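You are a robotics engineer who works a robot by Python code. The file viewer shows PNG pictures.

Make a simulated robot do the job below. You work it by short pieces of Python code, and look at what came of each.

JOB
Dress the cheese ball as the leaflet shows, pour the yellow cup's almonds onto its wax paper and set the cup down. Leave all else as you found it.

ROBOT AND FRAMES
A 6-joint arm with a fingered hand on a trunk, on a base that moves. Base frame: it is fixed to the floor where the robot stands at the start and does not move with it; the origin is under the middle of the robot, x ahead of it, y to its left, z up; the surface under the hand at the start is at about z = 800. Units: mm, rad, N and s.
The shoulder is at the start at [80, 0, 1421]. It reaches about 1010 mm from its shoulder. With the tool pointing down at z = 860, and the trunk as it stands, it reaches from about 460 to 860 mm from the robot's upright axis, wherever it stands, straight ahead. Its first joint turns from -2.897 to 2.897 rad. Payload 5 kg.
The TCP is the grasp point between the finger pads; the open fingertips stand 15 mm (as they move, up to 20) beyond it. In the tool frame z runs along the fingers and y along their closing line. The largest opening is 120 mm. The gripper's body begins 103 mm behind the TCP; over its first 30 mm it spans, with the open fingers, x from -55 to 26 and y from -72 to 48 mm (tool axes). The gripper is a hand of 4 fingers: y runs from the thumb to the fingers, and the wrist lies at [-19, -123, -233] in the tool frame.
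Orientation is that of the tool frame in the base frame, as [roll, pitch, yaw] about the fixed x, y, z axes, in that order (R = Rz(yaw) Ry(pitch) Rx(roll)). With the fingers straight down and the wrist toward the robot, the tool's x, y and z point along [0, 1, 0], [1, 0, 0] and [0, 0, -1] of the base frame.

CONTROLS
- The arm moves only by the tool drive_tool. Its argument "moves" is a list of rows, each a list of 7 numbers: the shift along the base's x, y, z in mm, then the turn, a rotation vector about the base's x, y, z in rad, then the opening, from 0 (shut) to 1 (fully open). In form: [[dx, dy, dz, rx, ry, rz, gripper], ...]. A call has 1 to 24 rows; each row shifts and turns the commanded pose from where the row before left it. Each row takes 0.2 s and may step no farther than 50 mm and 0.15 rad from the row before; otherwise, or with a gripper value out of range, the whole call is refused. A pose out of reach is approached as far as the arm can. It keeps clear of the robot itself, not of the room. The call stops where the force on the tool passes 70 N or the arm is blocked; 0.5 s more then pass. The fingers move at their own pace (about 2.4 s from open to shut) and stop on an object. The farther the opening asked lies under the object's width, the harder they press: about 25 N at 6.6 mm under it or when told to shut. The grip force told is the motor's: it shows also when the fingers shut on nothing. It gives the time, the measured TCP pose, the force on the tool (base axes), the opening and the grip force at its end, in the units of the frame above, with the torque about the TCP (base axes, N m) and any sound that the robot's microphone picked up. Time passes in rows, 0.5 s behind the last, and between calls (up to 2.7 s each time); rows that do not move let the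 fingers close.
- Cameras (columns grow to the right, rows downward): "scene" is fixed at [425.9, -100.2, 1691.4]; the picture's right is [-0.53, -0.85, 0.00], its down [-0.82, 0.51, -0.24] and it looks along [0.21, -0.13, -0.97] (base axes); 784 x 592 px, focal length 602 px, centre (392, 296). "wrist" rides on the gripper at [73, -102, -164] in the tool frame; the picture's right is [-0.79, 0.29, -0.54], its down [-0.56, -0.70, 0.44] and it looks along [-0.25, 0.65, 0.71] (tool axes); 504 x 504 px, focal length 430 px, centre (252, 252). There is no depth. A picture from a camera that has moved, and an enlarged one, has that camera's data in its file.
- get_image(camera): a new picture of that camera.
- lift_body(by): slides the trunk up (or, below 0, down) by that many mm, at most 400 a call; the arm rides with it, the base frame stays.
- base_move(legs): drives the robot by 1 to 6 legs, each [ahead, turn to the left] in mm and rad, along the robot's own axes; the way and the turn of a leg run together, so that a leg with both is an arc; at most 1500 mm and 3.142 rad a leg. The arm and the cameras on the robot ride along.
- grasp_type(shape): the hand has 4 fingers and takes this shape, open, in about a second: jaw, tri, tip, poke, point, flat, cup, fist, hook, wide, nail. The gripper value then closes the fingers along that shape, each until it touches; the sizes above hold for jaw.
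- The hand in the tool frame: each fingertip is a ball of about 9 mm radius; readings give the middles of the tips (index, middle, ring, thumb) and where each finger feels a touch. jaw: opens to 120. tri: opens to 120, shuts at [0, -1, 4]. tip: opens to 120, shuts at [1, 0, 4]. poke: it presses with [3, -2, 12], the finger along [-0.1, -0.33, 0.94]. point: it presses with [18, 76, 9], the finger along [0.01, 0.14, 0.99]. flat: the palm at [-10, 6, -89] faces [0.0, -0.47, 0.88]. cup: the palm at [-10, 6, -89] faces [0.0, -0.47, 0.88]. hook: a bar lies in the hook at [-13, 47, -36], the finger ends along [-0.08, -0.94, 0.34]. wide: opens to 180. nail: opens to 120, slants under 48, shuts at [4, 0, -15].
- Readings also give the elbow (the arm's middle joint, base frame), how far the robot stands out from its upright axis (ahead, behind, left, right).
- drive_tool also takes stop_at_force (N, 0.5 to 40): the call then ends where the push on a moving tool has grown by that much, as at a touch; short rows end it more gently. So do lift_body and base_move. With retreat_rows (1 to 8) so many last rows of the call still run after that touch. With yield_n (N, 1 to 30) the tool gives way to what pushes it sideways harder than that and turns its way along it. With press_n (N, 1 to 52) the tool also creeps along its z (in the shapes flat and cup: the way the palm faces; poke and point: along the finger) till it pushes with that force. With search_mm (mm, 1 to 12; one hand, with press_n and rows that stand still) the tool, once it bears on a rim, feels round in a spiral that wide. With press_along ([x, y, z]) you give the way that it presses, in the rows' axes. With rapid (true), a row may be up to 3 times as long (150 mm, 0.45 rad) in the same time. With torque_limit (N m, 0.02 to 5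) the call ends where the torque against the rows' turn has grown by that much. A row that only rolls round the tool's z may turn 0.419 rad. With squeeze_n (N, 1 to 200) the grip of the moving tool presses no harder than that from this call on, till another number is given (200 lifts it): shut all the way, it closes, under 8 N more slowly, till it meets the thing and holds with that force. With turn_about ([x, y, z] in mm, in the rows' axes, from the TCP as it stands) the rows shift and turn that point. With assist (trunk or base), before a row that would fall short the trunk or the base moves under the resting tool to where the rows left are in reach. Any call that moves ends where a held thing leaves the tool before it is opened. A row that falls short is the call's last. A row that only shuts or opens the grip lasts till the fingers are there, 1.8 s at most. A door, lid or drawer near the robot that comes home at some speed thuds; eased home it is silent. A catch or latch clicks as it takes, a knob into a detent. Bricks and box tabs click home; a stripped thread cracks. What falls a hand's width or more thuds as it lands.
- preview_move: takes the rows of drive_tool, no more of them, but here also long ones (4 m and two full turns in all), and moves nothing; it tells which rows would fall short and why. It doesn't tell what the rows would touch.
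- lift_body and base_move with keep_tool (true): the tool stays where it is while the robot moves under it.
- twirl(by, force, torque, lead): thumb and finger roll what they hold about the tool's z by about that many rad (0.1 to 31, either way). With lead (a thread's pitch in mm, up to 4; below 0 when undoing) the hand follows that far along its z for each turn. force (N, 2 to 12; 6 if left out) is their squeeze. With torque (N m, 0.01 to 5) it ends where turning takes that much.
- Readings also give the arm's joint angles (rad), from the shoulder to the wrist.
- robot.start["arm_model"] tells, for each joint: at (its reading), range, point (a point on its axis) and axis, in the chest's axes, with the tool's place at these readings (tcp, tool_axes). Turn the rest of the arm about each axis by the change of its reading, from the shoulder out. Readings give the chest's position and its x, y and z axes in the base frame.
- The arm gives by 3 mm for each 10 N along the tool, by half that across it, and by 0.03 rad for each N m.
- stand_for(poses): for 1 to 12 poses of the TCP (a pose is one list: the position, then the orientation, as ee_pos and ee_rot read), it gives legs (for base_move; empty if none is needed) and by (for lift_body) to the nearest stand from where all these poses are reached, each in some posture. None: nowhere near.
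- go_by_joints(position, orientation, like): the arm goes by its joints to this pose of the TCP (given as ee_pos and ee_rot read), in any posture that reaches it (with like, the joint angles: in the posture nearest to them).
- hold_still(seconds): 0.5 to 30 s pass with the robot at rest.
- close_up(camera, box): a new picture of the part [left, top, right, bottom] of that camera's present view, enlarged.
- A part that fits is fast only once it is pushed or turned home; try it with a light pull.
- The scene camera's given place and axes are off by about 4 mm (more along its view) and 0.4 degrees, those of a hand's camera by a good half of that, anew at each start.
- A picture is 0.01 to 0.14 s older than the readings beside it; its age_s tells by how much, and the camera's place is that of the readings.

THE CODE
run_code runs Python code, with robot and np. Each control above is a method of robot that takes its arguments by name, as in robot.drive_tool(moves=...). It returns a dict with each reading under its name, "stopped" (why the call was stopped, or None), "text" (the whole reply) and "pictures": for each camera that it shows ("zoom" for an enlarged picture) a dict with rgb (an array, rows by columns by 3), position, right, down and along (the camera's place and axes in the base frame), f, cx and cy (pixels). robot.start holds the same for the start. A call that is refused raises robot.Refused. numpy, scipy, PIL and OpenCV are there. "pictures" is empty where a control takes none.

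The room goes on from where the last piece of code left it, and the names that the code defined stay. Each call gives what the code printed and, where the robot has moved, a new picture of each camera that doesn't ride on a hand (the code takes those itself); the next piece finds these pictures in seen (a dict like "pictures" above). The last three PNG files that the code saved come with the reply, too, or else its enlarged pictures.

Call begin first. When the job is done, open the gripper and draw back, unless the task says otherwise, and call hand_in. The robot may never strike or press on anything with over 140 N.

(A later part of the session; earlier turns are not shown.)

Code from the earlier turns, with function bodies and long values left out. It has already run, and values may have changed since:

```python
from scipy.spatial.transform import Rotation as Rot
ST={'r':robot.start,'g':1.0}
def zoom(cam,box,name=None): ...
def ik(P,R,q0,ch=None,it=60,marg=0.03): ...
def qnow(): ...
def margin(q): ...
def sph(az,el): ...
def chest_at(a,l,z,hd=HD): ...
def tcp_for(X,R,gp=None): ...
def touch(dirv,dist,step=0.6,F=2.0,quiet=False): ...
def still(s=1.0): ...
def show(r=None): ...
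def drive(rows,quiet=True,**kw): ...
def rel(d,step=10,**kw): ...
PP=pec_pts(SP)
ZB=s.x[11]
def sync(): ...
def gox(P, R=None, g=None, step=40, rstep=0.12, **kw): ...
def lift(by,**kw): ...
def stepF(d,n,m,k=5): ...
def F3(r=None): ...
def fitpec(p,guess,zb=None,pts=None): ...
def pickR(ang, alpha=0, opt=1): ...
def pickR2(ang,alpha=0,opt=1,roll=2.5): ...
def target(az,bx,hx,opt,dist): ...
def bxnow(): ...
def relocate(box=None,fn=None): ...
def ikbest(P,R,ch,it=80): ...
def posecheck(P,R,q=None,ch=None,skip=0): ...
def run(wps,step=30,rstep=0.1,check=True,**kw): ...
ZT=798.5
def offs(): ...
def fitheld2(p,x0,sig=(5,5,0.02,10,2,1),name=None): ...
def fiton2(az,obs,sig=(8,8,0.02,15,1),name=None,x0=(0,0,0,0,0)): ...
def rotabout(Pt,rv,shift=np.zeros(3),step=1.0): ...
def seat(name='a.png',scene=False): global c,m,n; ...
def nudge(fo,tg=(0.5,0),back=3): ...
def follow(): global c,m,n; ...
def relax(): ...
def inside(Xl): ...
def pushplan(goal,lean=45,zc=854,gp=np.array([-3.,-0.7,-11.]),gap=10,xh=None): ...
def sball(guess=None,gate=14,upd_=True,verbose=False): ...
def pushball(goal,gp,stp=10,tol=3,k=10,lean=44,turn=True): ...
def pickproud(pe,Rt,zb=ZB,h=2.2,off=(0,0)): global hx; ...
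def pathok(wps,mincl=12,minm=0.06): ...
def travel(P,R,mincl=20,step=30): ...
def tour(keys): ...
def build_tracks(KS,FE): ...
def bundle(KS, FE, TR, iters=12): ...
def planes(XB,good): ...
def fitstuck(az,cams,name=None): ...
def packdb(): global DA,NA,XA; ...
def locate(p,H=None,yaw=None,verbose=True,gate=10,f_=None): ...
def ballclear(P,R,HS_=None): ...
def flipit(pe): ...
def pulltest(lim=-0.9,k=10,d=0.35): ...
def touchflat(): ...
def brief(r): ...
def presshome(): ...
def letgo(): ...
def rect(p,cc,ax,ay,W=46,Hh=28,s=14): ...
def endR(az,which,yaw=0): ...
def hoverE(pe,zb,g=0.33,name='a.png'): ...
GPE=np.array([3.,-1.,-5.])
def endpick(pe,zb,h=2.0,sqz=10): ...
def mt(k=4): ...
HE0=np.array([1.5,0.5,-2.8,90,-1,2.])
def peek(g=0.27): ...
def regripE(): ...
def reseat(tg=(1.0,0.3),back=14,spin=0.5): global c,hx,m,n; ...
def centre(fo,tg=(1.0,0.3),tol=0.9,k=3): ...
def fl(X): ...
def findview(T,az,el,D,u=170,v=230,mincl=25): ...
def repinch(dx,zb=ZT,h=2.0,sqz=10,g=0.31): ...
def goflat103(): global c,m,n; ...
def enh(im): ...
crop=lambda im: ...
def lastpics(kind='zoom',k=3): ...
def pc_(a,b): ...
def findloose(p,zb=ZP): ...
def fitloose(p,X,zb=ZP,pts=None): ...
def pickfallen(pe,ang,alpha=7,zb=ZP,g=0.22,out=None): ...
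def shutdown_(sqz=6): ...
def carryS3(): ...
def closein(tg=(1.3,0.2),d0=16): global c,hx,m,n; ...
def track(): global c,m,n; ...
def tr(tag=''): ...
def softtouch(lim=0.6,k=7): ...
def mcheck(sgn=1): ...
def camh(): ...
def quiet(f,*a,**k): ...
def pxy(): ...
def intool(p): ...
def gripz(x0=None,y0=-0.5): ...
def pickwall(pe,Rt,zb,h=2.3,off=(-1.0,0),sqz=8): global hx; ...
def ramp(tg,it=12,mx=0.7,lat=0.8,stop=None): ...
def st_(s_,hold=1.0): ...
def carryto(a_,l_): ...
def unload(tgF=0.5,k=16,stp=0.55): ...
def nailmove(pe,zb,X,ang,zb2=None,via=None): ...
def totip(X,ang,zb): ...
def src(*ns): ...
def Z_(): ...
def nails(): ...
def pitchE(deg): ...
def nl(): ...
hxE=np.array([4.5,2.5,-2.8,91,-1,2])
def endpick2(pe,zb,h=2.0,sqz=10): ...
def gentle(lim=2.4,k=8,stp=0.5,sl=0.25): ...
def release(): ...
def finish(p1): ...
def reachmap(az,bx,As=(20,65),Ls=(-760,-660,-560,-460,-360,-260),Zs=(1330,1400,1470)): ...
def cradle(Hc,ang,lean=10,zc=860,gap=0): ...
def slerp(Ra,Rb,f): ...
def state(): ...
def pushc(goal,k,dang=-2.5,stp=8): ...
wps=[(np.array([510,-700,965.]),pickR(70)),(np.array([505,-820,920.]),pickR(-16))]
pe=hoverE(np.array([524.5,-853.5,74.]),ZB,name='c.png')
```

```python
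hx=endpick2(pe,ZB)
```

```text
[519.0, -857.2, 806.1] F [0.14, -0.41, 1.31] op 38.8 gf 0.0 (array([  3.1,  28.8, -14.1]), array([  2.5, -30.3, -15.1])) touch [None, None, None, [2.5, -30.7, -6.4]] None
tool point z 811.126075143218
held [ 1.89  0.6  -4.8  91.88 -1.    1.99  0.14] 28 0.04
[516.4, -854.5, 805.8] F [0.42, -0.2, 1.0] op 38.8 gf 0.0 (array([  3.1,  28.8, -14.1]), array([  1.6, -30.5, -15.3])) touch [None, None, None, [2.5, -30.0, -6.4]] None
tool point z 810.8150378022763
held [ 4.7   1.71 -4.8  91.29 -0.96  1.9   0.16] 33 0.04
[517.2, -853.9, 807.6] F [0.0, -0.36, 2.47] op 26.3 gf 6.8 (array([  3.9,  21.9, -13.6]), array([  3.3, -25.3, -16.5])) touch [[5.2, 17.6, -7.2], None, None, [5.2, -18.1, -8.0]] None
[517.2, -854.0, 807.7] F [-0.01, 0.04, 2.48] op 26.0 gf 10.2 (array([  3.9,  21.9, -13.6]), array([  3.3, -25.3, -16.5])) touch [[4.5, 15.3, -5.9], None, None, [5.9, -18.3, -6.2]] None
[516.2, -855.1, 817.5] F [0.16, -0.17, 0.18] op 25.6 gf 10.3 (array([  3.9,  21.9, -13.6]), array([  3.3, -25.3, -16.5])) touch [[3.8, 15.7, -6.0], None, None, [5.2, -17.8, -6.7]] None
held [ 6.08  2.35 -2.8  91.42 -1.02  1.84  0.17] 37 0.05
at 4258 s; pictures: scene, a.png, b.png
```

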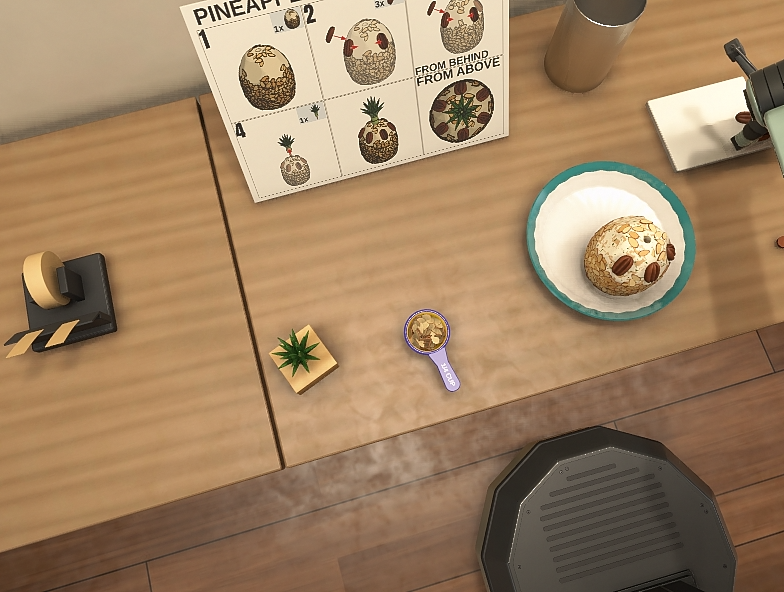

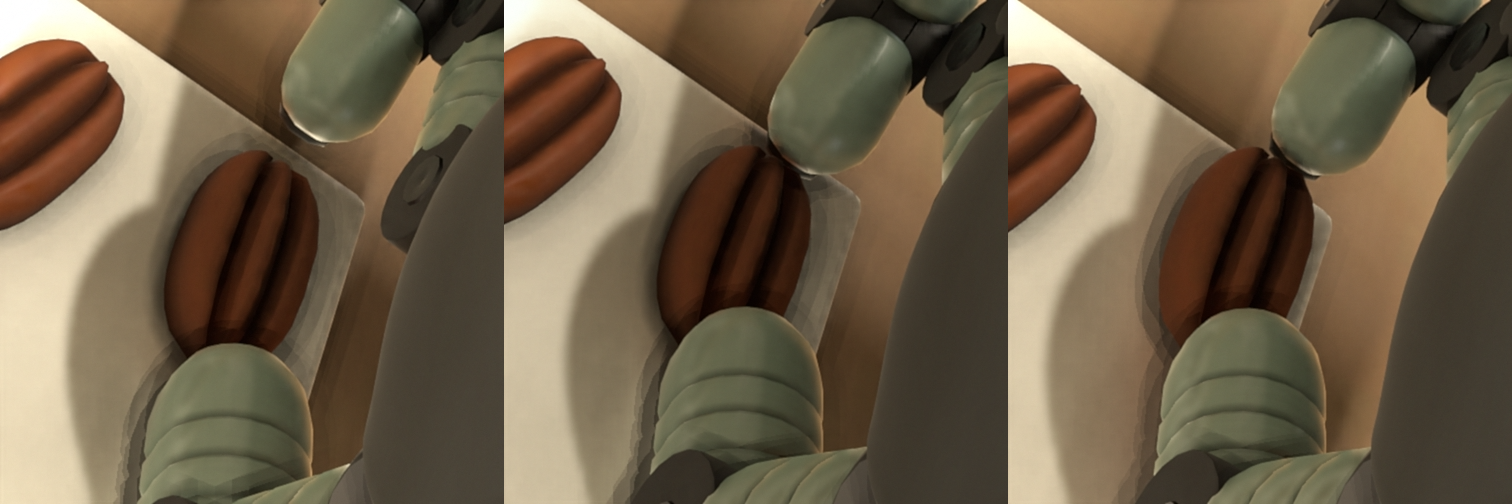

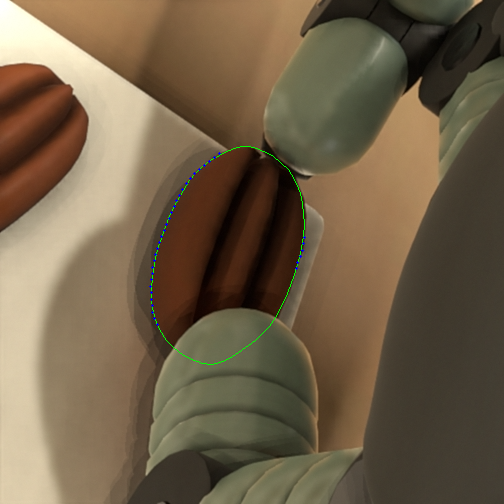

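```python
r=rel([0,0,20],step=6); lift(1532-ST['r']['chest position'][2])
AZ=283.7; OPT=-1
P,R,c,n,m=target(AZ,bxnow(),hx,OPT,50)
wps=[(np.array([500,-720,925.]),slerp(ST['CR'],R,0.3)),(P+n*20,R),(P,R)]
run(wps,step=18,rstep=0.08); r=still(0.5); show()
z,x=relocate(); P,R,c,n,m=target(AZ,x,hx,OPT,32); r=gox(P,R,step=8); r=still(0.5)
fo=closein((2.8,0.4)); show(); print(nl())
```

```text
chest z 1530.2 None
 wp [ 500. -720.  925.] ok True margin 0.38 minJ2 0.39 jump 0.09 (107, 'tIP', 'ball') [ 0.18  0.39  0.    1.34 -0.35 -1.62  1.14]
 wp [ 496. -623.  941.] ok True margin 0.17 minJ2 0.40 jump 0.08 (69, 'iDIP', 'plate') [ 0.31  0.57  0.    1.    0.26 -1.84  0.7 ]
 wp [ 491. -606.  931.] ok True margin 0.17 minJ2 0.52 jump 0.04 (58, 'iDIP', 'ball') [ 0.29  0.52  0.    1.05  0.26 -1.83  0.72]
[491.5, -606.7, 929.8] F [0.2, -0.07, -0.14] op 25.5 gf 9.9 (array([  3.9,  21.9, -13.6]), array([  3.3, -25.3, -16.5])) touch [[4.7, 15.6, -6.0], None, None, [4.6, -19.0, -5.6]] None
locate [ 474.9 -530.7  931.8    3. ] inliers 1060 of 1359 med 0.24
locate [ 474.3 -532.1  932.7    2.9] inliers 874 of 1183 med 0.22
held [ 6.27  3.54 -2.8  91.37 -1.23  1.68  0.14] 36 0.06
locate [ 474.1 -530.2  931.5    3. ] inliers 805 of 1071 med 0.23
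locate [ 473.8 -531.7  931.8    3. ] inliers 450 of 741 med 0.24
touch [ 0.87 -0.41 -0.57]
locate [ 473.7 -530.8  930.9    2.9] inliers 425 of 643 med 0.21
on flat m,t,n,spin,pitch [ 2.  -1.5 -0.   0.1  0.1  0.1] [37] 0.04
[478.8, -566.4, 905.0] F [0.82, -0.75, 0.08] op 25.4 gf 10.1 (array([  3.9,  21.9, -13.6]), array([  3.3, -24.9, -15.5])) touch [[5.8, 16.3, -6.1], None, None, [4.9, -17.8, -7.2]] None
[array([  2.7, -11.4,   1.2]), array([ 1.8, 22.4,  2.4])]
at 4276 s; pictures: scene, b.png, a.png
```

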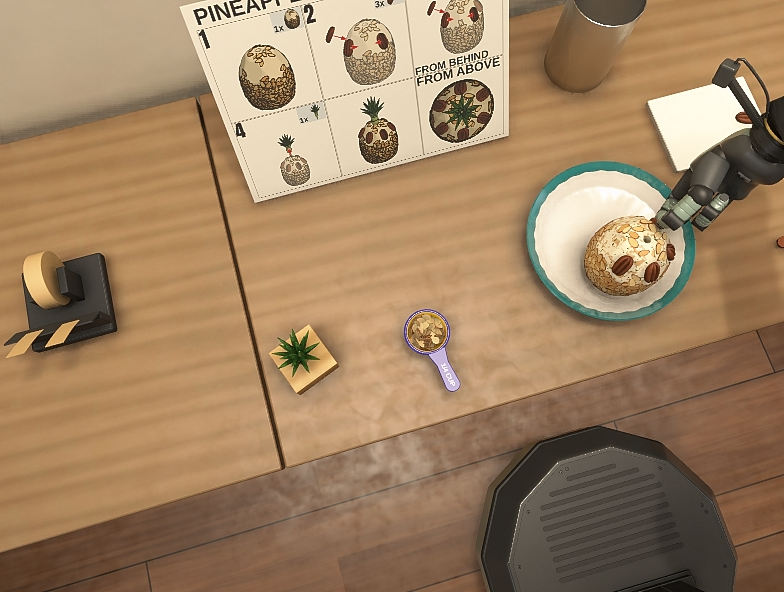

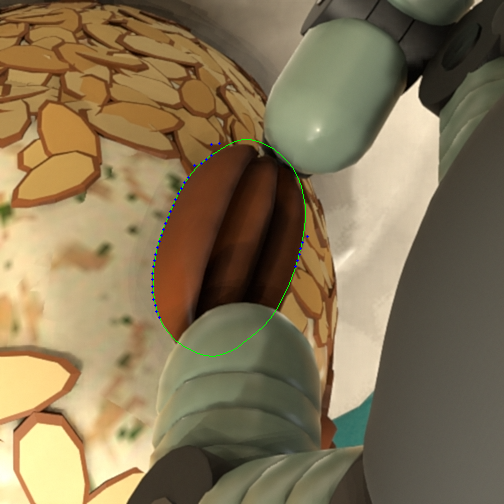

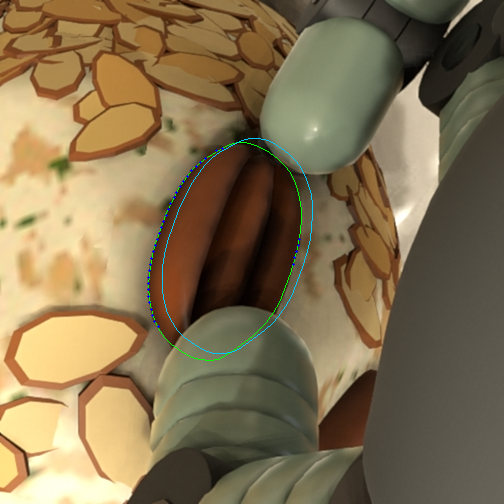

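```python
TR={'fo':fo,'hq':hx}
f3=gentle(); p1,p2=release()
```

```text
[ 1.04 -0.3  -0.82]
    [ 2.46  1.85 -1.66]
   pressed F [ 2.46  1.85 -1.66] op 25.4 gf 10.4 pose [ 2.  -1.5  0.2] cam [160.1 111.3 -61.7]
   relaxed F [ 1.24 -0.27  0.08] op 28.0 gf 1.8 pose [ 1.6 -1.3  0.3] cam [159.2 110.2 -61.4]
[array([  3.1, -12.2,   2. ]), array([ 3.1, 21.4,  3.4])]
   open F [-0.1   0.06 -0.02] op 31.5 gf 0.1 pose [-1.  -2.4  0.9] cam [158.8 110.5 -61.3]
[476.9, -566.7, 903.1] F [-0.02, 0.12, 0.0] op 31.5 gf 0.1 (array([  4. ,  25.1, -15. ]), array([  3.6, -26.2, -17.8])) touch None None
[array([  3. , -16.1,   3. ]), array([ 2.9, 22.2,  4.1])]
at 4283 s; pictures: scene, a.png
```

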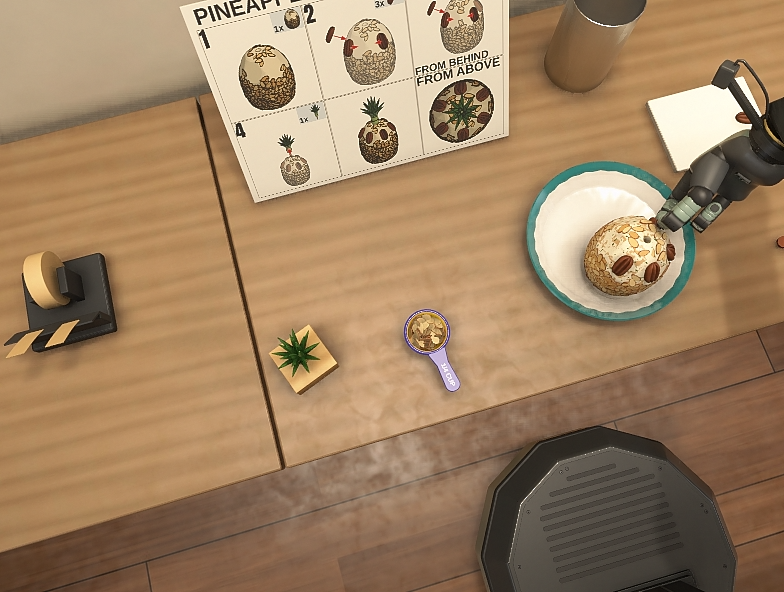

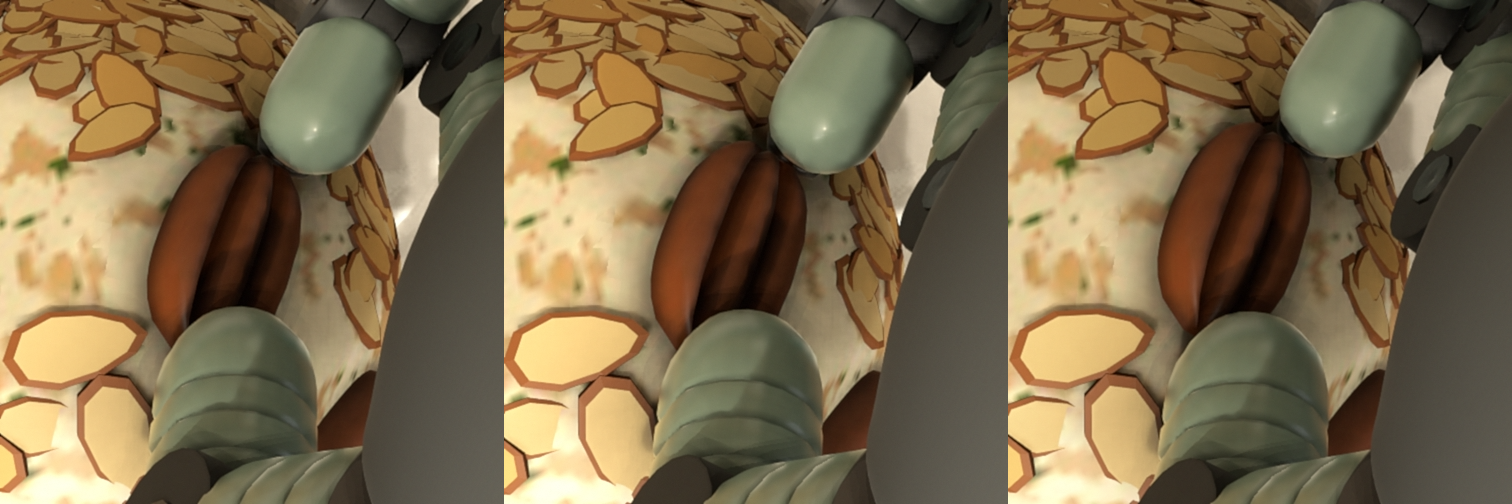

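```python
regripE(); r=drive([[0,0,0,0,0,0,0]]*3,squeeze_n=10); r=still(0.5); o=tr('regrip'); show()
r=rel(n*14,step=2); r=still(0.5); hx=fitheld2(zoom('wrist',[170,250,330,410]),np.r_[hx[:2],HE0[2],hx[3],HE0[4:]],name='b.png'); show()
```

```text
regrip F [ 0.7  -0.05 -0.44] op 26.4 gf 9.6 pose [ 0.2 -3.  -1.4] cam [159.3 110.5 -61.5]
[477.1, -566.9, 903.2] F [0.6, -0.48, 0.31] op 26.4 gf 9.6 (array([  3.9,  22.9, -14.7]), array([  3.4, -23. , -16.5])) touch [[7.0, 18.2, -6.0], None, None, [8.4, -16.7, -6.3]] None
held [ 8.28  4.05 -2.8  91.79 -0.99  1.95  0.11] 39 0.05
[482.6, -576.5, 911.6] F [0.14, 0.4, -0.34] op 26.5 gf 10.6 (array([  3.9,  22.9, -14.7]), array([  1. , -22.8, -15.7])) touch [[7.4, 17.6, -6.3], None, None, [7.8, -17.2, -7.4]] None
at 4290 s; pictures: scene, b.png
```

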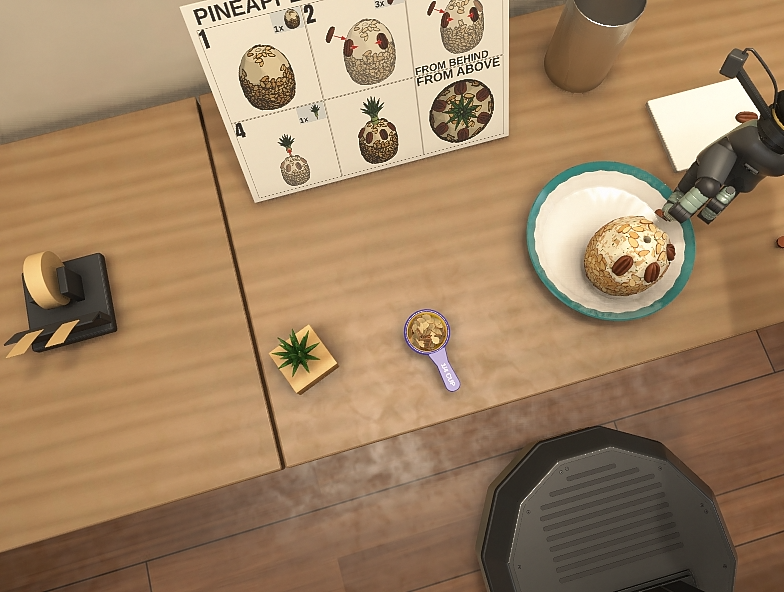

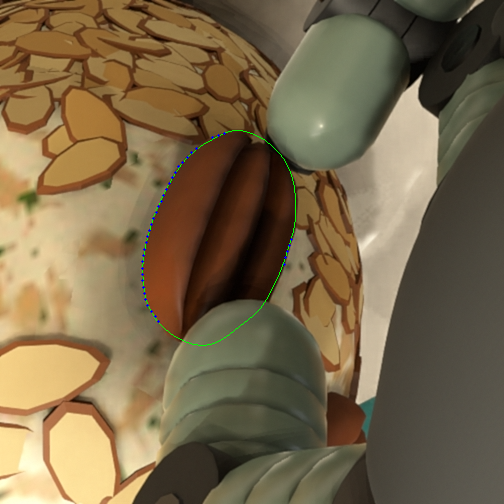

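```python
Rt=pickR2(10,1,-1,2.0); X=np.array([470,-735,ZT])
wps=[(ST['C']+n*45,None),(np.array([485,-700,915.]),slerp(ST['CR'],Rt,0.6)),(tcp_for(X+[0,0,40],Rt,GPE),Rt),(tcp_for(X+[0,0,10],Rt,GPE),Rt)]
run(wps,step=14,rstep=0.08); r=still(0.5)
r=touch([0,0,-1],13,step=0.6,F=1.8,quiet=True); r=still(0.6)
for i in range(3):
    if ST['r']['mean force'][2]>0.7: break
    r=touch([0,0,-1],3,step=0.4,F=1.8,quiet=True); r=still(0.6)
show(); r=drive([[0,0,0,0,0,0,0]]*2,squeeze_n=2); r=drive([[0,0,0,0,0,0,0.33]]*4); r=rel([0,0,16],step=4)
pe=hoverE(np.array([474,-734,100.]),ZT,name='c.png'); hx=endpick2(pe,ZT)
```

```text
wp [ 493. -614.  934.] ok True margin 0.18 minJ2 0.50 jump 0.05 (43, 'iDIP', 'ball') [ 0.3   0.54  0.    1.02  0.27 -1.83  0.72]
 wp [ 485. -700.  915.] ok True margin 0.20 minJ2 0.32 jump 0.09 (63, 'iDIP', 'plate') [ 0.24  0.32  0.    1.43 -0.18 -1.56  0.8 ]
 wp [ 467. -737.  833.] ok True margin 0.53 minJ2 0.17 jump 0.11 (24, 'tIP', 'plate') [ 0.15  0.17  0.    1.3  -0.6  -1.1   1.14]
 wp [ 467. -737.  803.] ok True margin 0.95 minJ2 0.18 jump 0.06 (16, 'tIP', 'plate') [ 0.15  0.19  0.    1.18 -0.63 -1.02  1.2 ]
[466.3, -737.0, 796.6] F [0.1, -0.02, 0.63] op 25.9 gf 10.4 (array([  4.5,  22.7, -14.8]), array([  3. , -23. , -15.7])) touch [[8.0, 17.2, -6.0], None, None, [7.4, -16.8, -6.3]] None
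 wp [ 448. -736.  841.] ok True margin 0.86 minJ2 0.14 jump 0.08 (24, 'tIP', 'plate') [ 0.18  0.14  0.    1.38 -0.55 -1.15  1.06]
 wp [ 448. -736.  836.] ok True margin 0.87 minJ2 0.14 jump 0.02 (33, 'tIP', 'plate') [ 0.18  0.14  0.    1.36 -0.56 -1.14  1.07]
pecan [ 476.217 -737.834  100.515] 0.16016104590471641
[471.5, -737.5, 794.9] F [-0.03, 0.31, 0.91] op 39.4 gf 0.1 (array([  2.5,  29. , -15.7]), array([  3.2, -29.3, -16.1])) touch [None, None, None, [2.1, -30.0, -5.5]] None
[473.5, -740.4, 794.3] F [-0.23, 0.13, 1.41] op 39.5 gf 0.1 (array([  2.5,  29. , -15.7]), array([  2.7, -30.1, -16.7])) touch [None, None, None, [2.3, -29.4, -6.4]] None
tool point z 799.3179504639673
held [ 2.91  0.38 -4.8  91.68 -0.96  1.92  0.12] 21 0.05
[470.2, -738.5, 794.8] F [0.02, 0.08, 1.15] op 40.0 gf 0.1 (array([  2.5,  29. , -15.7]), array([  1.7, -29.8, -15.9])) touch [None, None, None, [2.3, -30.0, -5.8]] None
tool point z 799.816785767165
held [ 5.17  1.61 -4.8  90.53 -0.9   1.87  0.41] 27 0.05
[469.7, -738.1, 796.2] F [0.21, -0.16, 2.68] op 26.2 gf 6.7 (array([  4.6,  22.1, -13.9]), array([  2.9, -24.2, -16.2])) touch [[5.1, 16.6, -5.9], None, None, [5.2, -18.1, -7.3]] None
[469.7, -738.0, 796.2] F [-0.03, -0.33, 2.77] op 26.0 gf 9.9 (array([  4.6,  22.1, -13.9]), array([  2.9, -24.2, -16.2])) touch [[5.2, 17.5, -6.5], None, None, [4.5, -17.9, -7.1]] None
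[469.7, -738.3, 805.2] F [-0.11, -0.04, 0.04] op 25.7 gf 10.0 (array([  4.6,  22.1, -13.9]), array([  2.7, -23.8, -15.9])) touch [[5.2, 17.8, -6.3], None, None, [4.9, -17.9, -7.1]] None
held [ 6.88  3.39 -2.8  99.61 -1.09  1.97  0.59] 12 0.06
at 4337 s; pictures: scene, c.png, a.png, b.png
```

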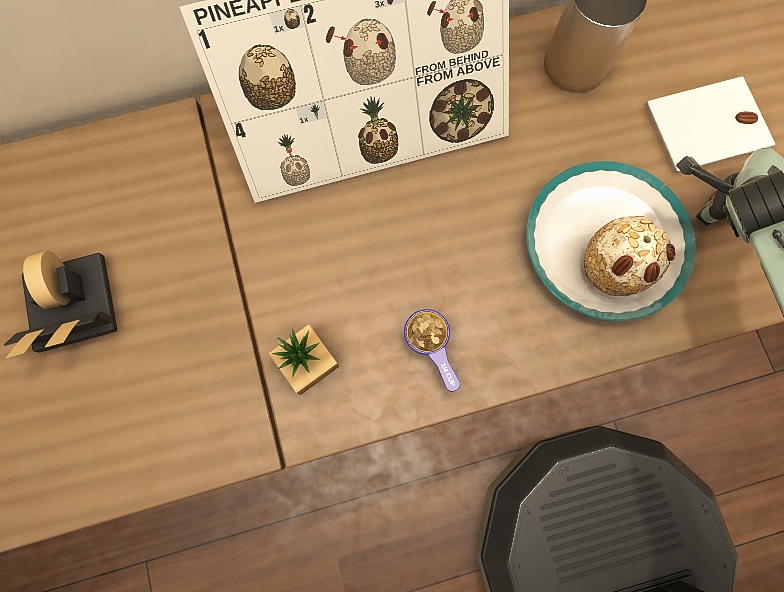

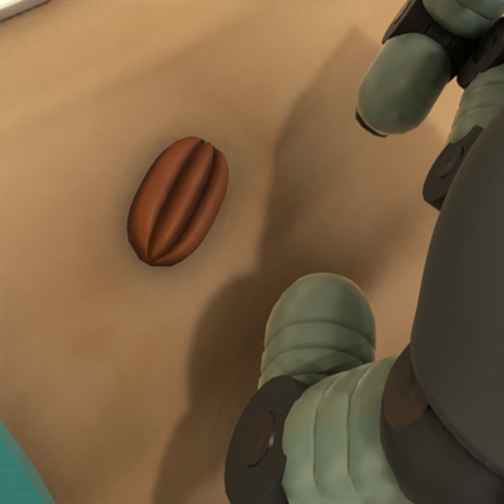

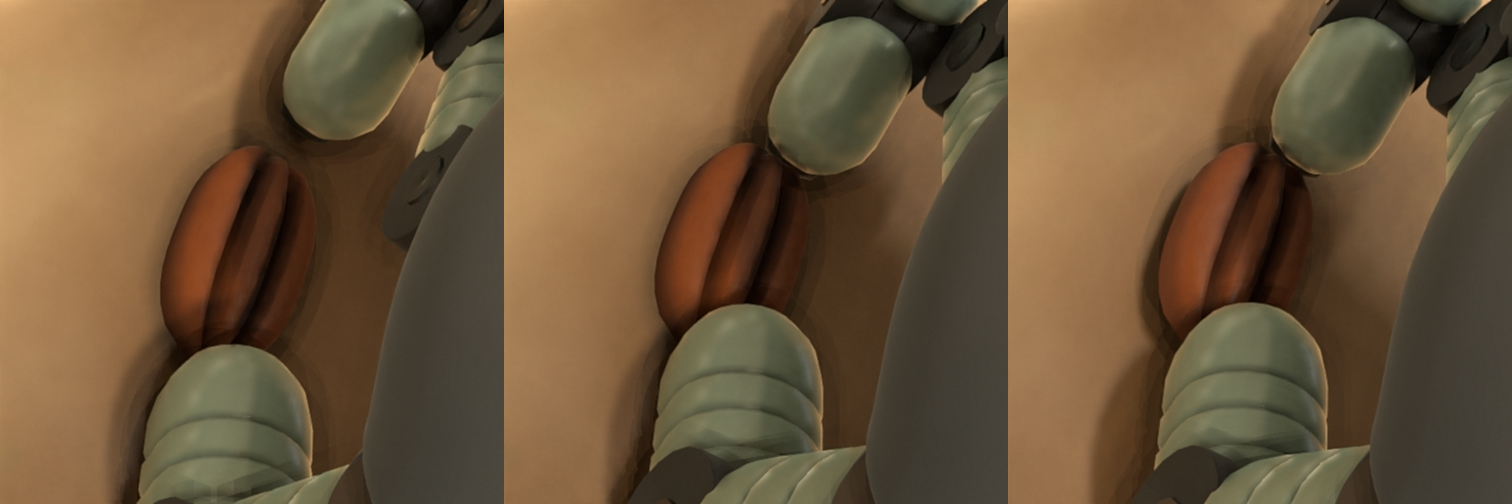

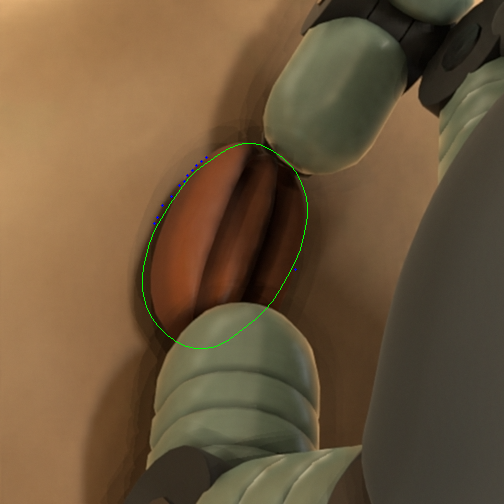

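```python
hx=np.array([6.3,3,-2.8,91,-1,2.]); r=rel([0,0,25],step=6)
P,R,c,n,m=target(AZ,bxnow(),hx,OPT,50)
wps=[(np.array([485,-700,915.]),slerp(ST['CR'],R,0.4)),(P+n*20,R),(P,R)]
run(wps,step=18,rstep=0.08); r=still(0.5); show(); print(ST['r']['chest position'])
z,x=relocate(); P,R,c,n,m=target(AZ,x,hx,OPT,32); r=gox(P,R,step=8); r=still(0.5)
CORR=np.array([-0.3,1.0])
fo=closein((3.2,0.4)); show(); print(nl())
```

```text
wp [ 485. -700.  915.] ok True margin 0.44 minJ2 0.19 jump 0.11 (35, 'tIP', 'plate') [ 0.24  0.32  0.    1.43 -0.19 -1.57  0.8 ]
 wp [ 495. -625.  939.] ok True margin 0.17 minJ2 0.35 jump 0.09 (67, 'iDIP', 'plate') [ 0.31  0.56  0.    1.    0.25 -1.84  0.71]
 wp [ 490. -608.  929.] ok True margin 0.18 minJ2 0.52 jump 0.04 (57, 'iDIP', 'ball') [ 0.29  0.52  0.    1.04  0.26 -1.83  0.73]
[490.8, -609.4, 928.6] F [-0.01, 0.12, -0.02] op 25.2 gf 9.8 (array([  4.6,  22.1, -13.9]), array([  2.7, -23.8, -15.9])) touch [[5.3, 16.8, -5.9], None, None, [6.5, -17.6, -5.7]] None
[-52.7, -398.2, 1529.1]
locate [ 473.7 -531.1  932.5    2.9] inliers 1013 of 1323 med 0.23
locate [ 475.  -530.9  931.7    2.8] inliers 877 of 1240 med 0.23
held [ 6.68  2.91 -2.8  91.64 -1.25  1.94  0.28] 37 0.07
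locate [ 472.8 -530.8  931.6    3. ] inliers 721 of 1015 med 0.24
locate [ 472.8 -532.1  930.8    3. ] inliers 656 of 961 med 0.24
touch [ 0.93 -0.74 -0.54]
locate [ 473.3 -531.3  931.7    2.5] inliers 651 of 991 med 0.22
on flat m,t,n,spin,pitch [2.8 2.2 0.  0.1 0.2 0.1] [38] 0.06
[473.0, -566.0, 906.7] F [0.85, -0.97, -0.18] op 25.1 gf 9.3 (array([  4.6,  22.1, -13.9]), array([  2.7, -23.8, -15.9])) touch [[4.4, 17.7, -6.6], None, None, [6.4, -18.6, -6.8]] None
[array([ 1.5, -9.4,  4.9]), array([ 0.5, 23.3,  8. ])]
at 4353 s; pictures: scene, b.png, a.png
```

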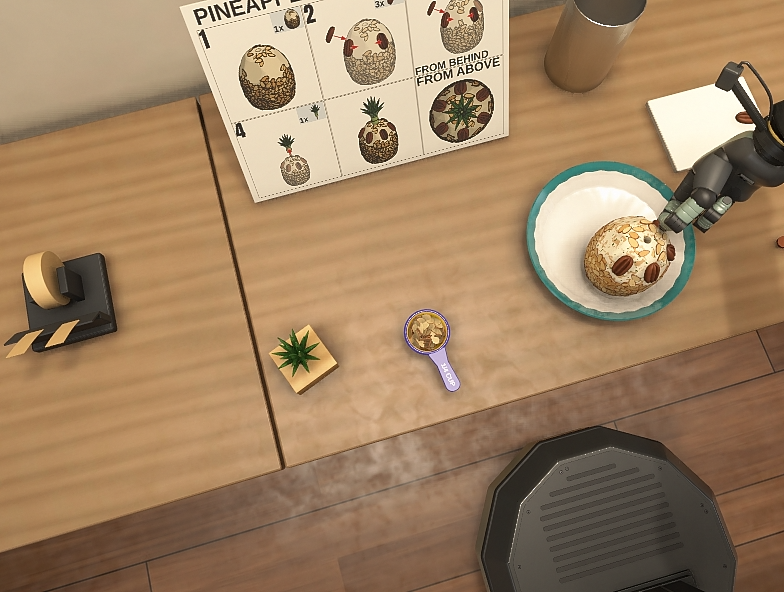

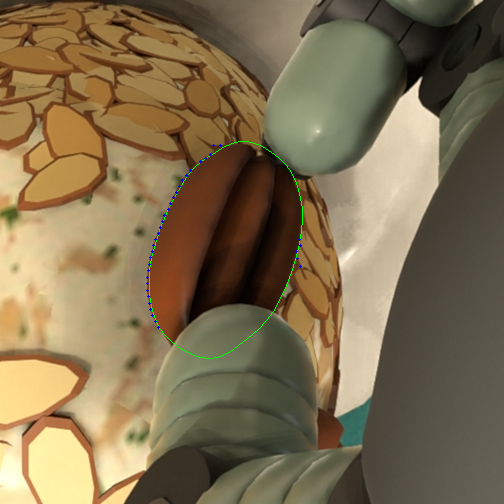

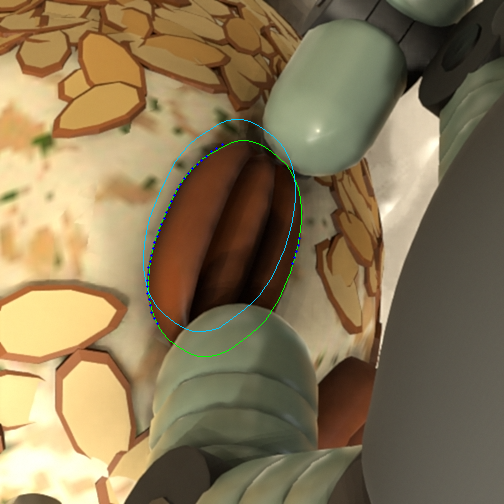

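```python
fo=centre(fo,(2.8,0.4),tol=1.3,k=2)
def gentle2(lim=2.9,k=10,stp=0.5):
    t=np.cross(n,m); f3=F3()
    for i in range(k):
        d=-n*(stp if f3[0]<lim-0.9 else stp*0.7)+np.clip((f3[1]-0.25*f3[0])/5,-.3,.3)*m+np.clip(f3[2]/5,-.3,.3)*t
        f3,r=stepF(d,n,m,5); print('   ',f3.round(2))
        if f3[0]>lim: break
    return f3
TR={'fo':fo,'hq':hx}
f3=gentle2(); o=tr('pressed')
```

```text
touch [0.66 0.23 0.13]
locate [ 473.4 -530.4  931.8    2.6] inliers 537 of 764 med 0.23
on flat m,t,n,spin,pitch [2.4 0.7 0.  0.2 0.2 0.1] [38] 0.05
    [0.03 0.42 0.08]
    [ 2.05 -1.36  0.05]
    [3.42 0.05 0.6 ]
   pressed F [3.42 0.05 0.6 ] op 25.5 gf 10.4 pose [2.4 0.7 0.3] cam [158.4 114.2 -58.5]
at 4368 s; pictures: scene, a.png
```

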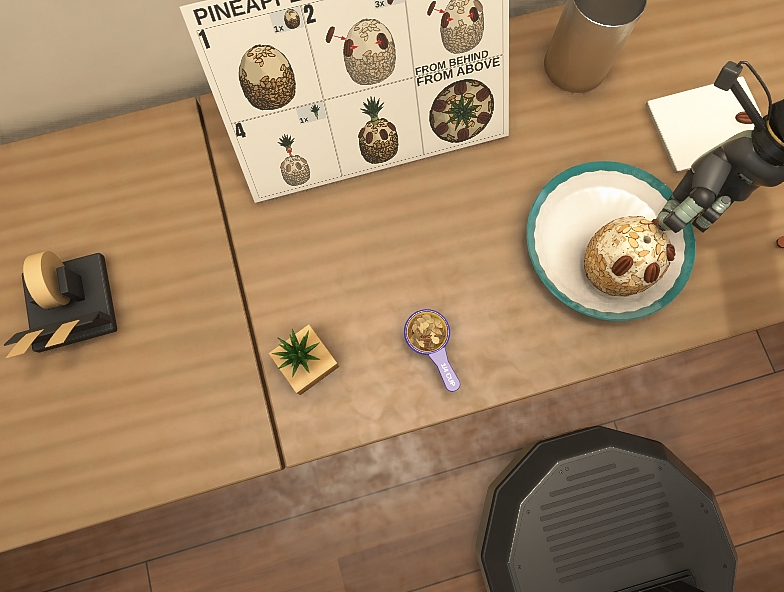

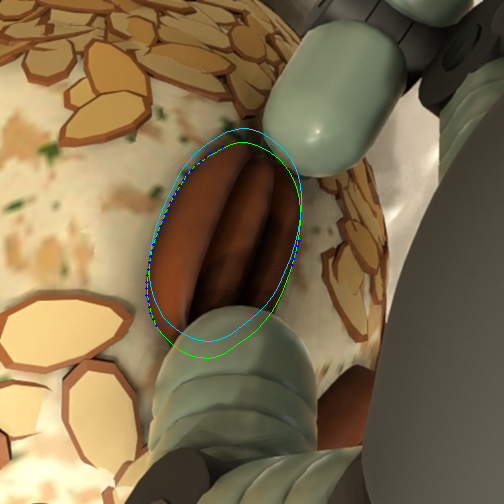

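```python
p1,p2=release()
```

```text
pressed F [3.42 0.05 0.6 ] op 25.5 gf 10.4 pose [2.4 0.7 0.3] cam [158.4 114.1 -58.4]
   relaxed F [2.39 0.79 0.32] op 27.4 gf 0.7 pose [2.8 0.7 0.6] cam [157.5 113.7 -59. ]
[array([  2. , -11.3,   4.1]), array([ 0.2, 23. ,  5.9])]
   open F [-0.21  0.21  0.42] op 31.4 gf 0.1 pose [2.7 0.7 0.9] cam [157.5 113.7 -59.1]
[474.7, -564.9, 904.5] F [-0.48, 0.16, 0.08] op 31.4 gf 0.1 (array([  3.6,  23.8, -15.1]), array([  1.5, -26.1, -16.8])) touch None None
[array([  1.7, -13.3,   4.2]), array([ 0.3, 23.5,  7.7])]
at 4371 s; pictures: scene, a.png
```

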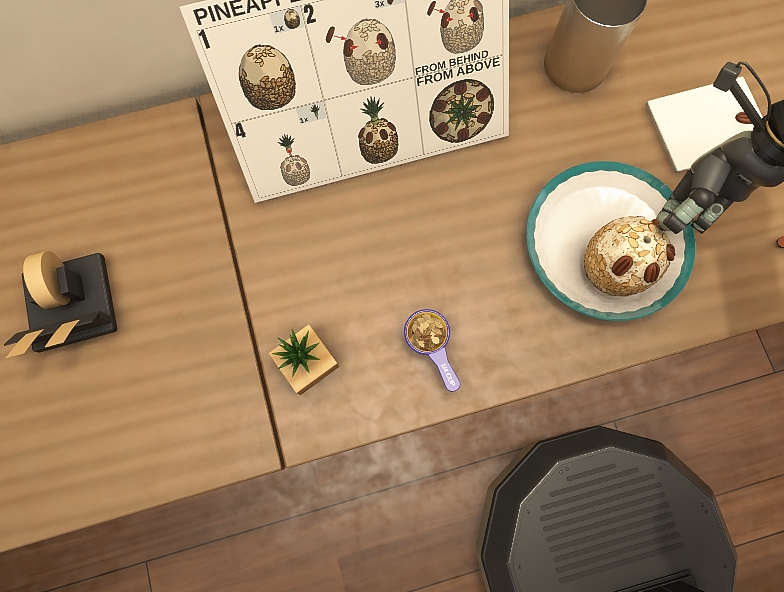

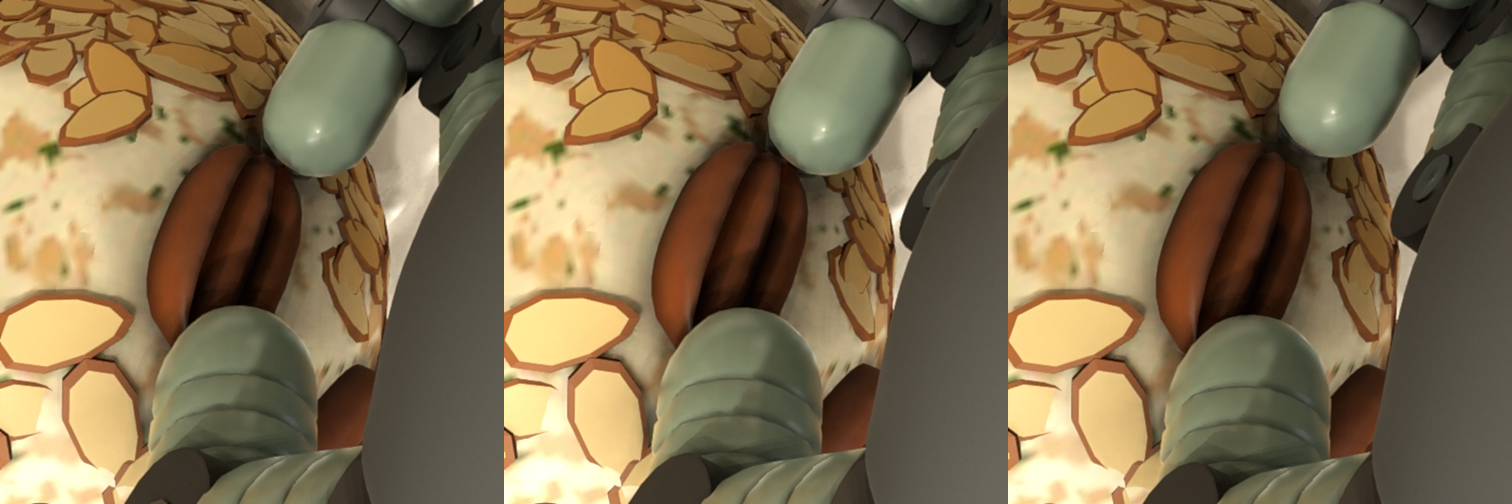

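```python
finish(p1)
wps=[(ST['C']+n*15,None),(np.array([510,-720,925.]),slerp(ST['CR'],pickR(-35),0.6)),(np.array([535,-830,915.]),pickR(-35))]
run(wps,step=20,rstep=0.09); lift(1450-ST['r']['chest position'][2],keep_tool=True)
pe=hoverE(np.array([558.5,-863,55.]),ZB,name='c.png'); show()
```

```text
open2 F [-0.34  0.17  0.13] op 35.0 gf 0.2 pose [2.7 0.8 0.9] cam [157.6 113.6 -59. ]
[474.7, -564.9, 904.5] F [-0.23, 0.33, -0.02] op 35.0 gf 0.2 (array([  2.8,  26.6, -15.5]), array([  1.6, -27.3, -16.6])) touch None None
locate [ 474.  -530.   931.5    2.7] inliers 766 of 1052 med 0.25
on flat m,t,n,spin,pitch [ 3.1  0.8 -0.   1.5 -0.2  0.2] [62] 0.1
[223.7, 103.7, 163.7, 283.7]
 wp [ 492. -623.  940.] ok True margin 0.17 minJ2 0.55 jump 0.03 (69, 'iDIP', 'plate') [ 0.32  0.55  0.    1.03  0.26 -1.84  0.7 ]
 wp [ 510. -720.  925.] ok True margin 0.18 minJ2 0.49 jump 0.07 (70, 'iDIP', 'plate') [ 0.22  0.5   0.    1.17 -0.26 -1.7   1.27]
 wp [ 535. -830.  915.] ok True margin 0.34 minJ2 0.53 jump 0.24 (120, 'iDIP', 'table') [ 0.19  0.82  0.    0.47 -0.65 -1.42  1.84]
chest z 1449.0 None
 wp [ 539. -846.  854.] ok True margin 0.39 minJ2 0.75 jump 0.17 (67, 'iDIP', 'table') [ 0.21  0.83  0.    0.5  -0.65 -1.45  1.8 ]
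 wp [ 539. -846.  849.] ok True margin 0.42 minJ2 0.85 jump 0.05 (62, 'iDIP', 'table') [ 0.21  0.85  0.    0.45 -0.65 -1.42  1.82]
pecan [ 556.664 -864.16    55.031] 0.15513636330049543
[539.1, -845.6, 848.9] F [0.26, 0.01, -0.12] op 40.6 gf 0.1 (array([  3.4,  28.8, -14.6]), array([  2.8, -30.1, -17.1])) touch None None
at 4390 s; pictures: scene, a.png, b.png, c.png
```

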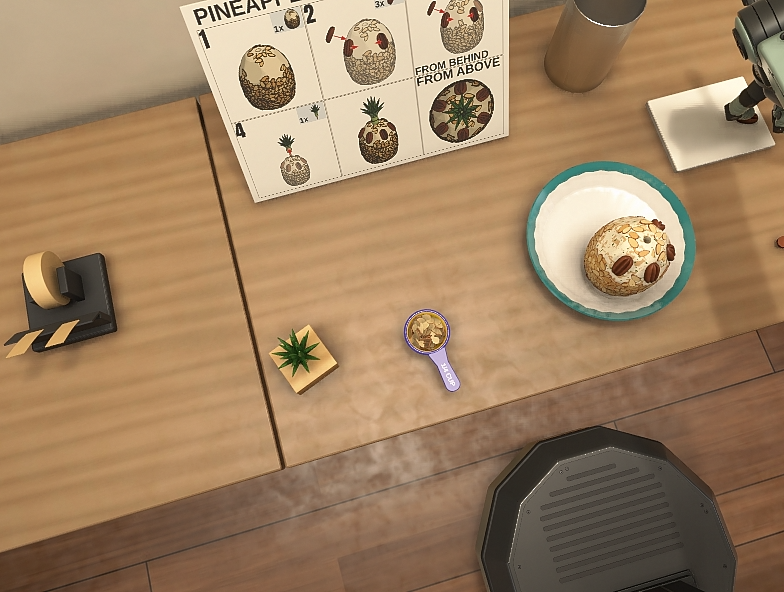

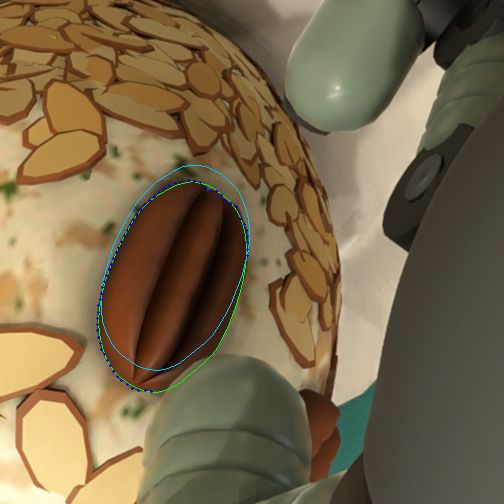

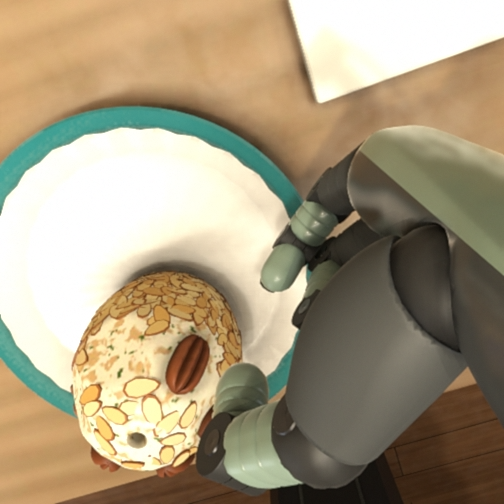

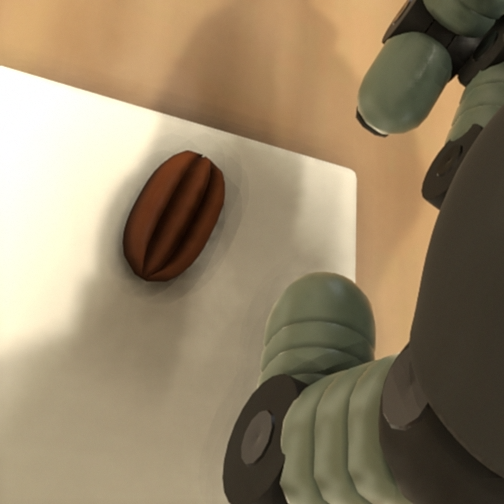

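```python
lift(1370-ST['r']['chest position'][2],keep_tool=True); print(qnow())
r=still(0.5); z=zoom('wrist',[90,230,330,470]); pe,e=fitpec(z,pe,ZB,PP); sync(); print(pe,e)
hx=endpick2(pe,ZB)
```

```text
chest z 1368.7 None
[ 0.204  0.752  0.     0.881 -0.648 -1.686  1.62 ]
[ 556.59  -864.217   54.94 ] 0.1678488546002712
[552.4, -862.7, 806.2] F [-0.23, 0.66, 1.74] op 39.7 gf 0.1 (array([  3.4,  28.8, -14.6]), array([  2.7, -30.2, -16.2])) touch [None, None, None, [3.0, -30.7, -6.4]] None
tool point z 811.226607002938
held [ 3.24  0.98 -4.8  92.23 -0.99  1.92  0.19] 31 0.05
tool point z 811.5254671585378
held [ 5.87  1.72 -4.8  90.08 -0.86  1.81  0.25] 35 0.05
[551.3, -859.9, 808.5] F [0.53, -0.42, 1.8] op 26.4 gf 7.2 (array([  3.6,  21.7, -14.3]), array([  3.2, -23.7, -16.2])) touch [[6.7, 17.4, -5.9], None, None, [5.3, -18.1, -5.6]] None
[551.0, -859.8, 808.4] F [-0.26, 0.38, 1.51] op 26.0 gf 10.0 (array([  5.6,  22.2, -13.6]), array([  3.2, -23.7, -16.2])) touch [[7.2, 17.4, -6.2], None, None, [5.7, -17.6, -6.9]] None
[551.2, -861.7, 818.1] F [-0.01, -0.04, -0.24] op 25.8 gf 10.0 (array([  5.6,  22.2, -13.6]), array([  3.2, -23.7, -16.2])) touch [[7.3, 17.1, -6.5], None, None, [5.5, -17.8, -6.4]] None
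held [ 7.78  3.12 -2.8  89.   -0.97  1.97  0.13] 40 0.04
at 4414 s; pictures: scene, a.png, b.png
```

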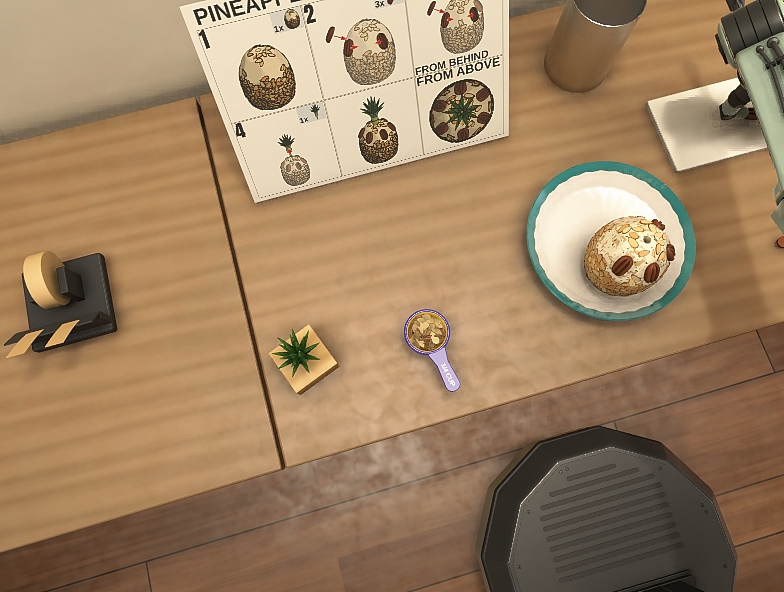

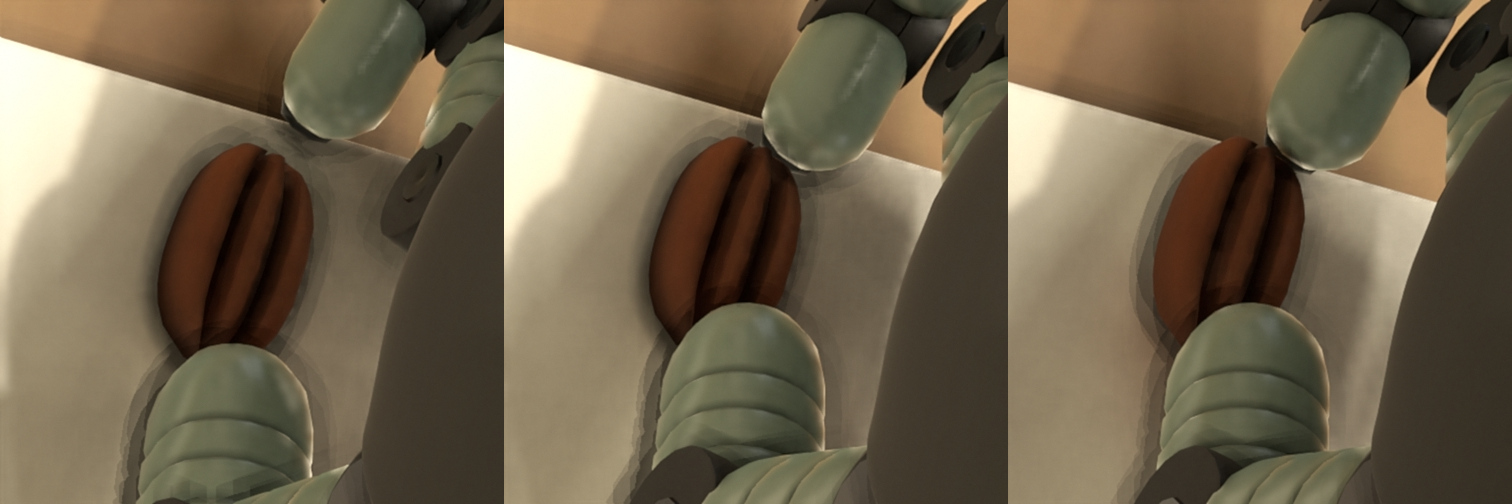

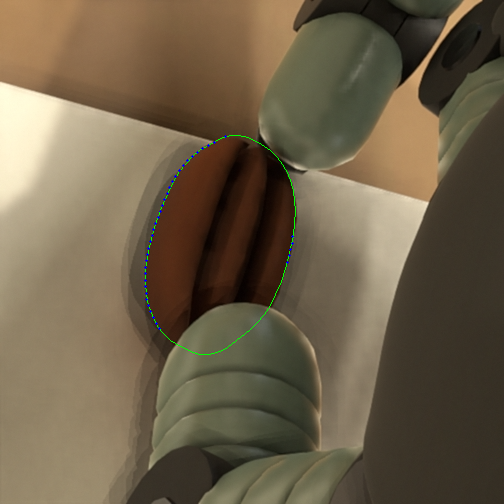

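```python
z2=repinch(2.8,zb=ZB); hx=fitheld2(z2,np.r_[5,2.8,HE0[2:]],name='b.png')
```

```text
tool point z 810.4254671585378
[554.4, -863.5, 808.6] F [-0.21, 0.06, 1.52] op 26.1 gf 6.9 (array([  3.7,  21.8, -13.9]), array([  2.7, -25.1, -16.3])) touch [[4.0, 16.5, -6.3], None, None, [4.9, -17.5, -5.6]] None
[554.5, -863.5, 808.5] F [-0.3, -0.33, 1.04] op 25.6 gf 9.6 (array([  3.7,  21.8, -13.9]), array([  2.7, -25.1, -16.3])) touch [[3.6, 16.8, -5.9], None, None, [5.3, -18.2, -5.5]] None
[553.2, -862.5, 819.3] F [-0.04, 0.08, 0.1] op 25.6 gf 10.1 (array([  3.7,  21.8, -13.9]), array([  2.7, -25.1, -16.3])) touch [[3.4, 17.4, -6.0], None, None, [5.0, -17.8, -6.4]] None
held [ 5.92  2.75 -2.8  91.43 -1.01  1.95  0.12] 37 0.03
at 4432 s; pictures: scene, a.png, b.png
```

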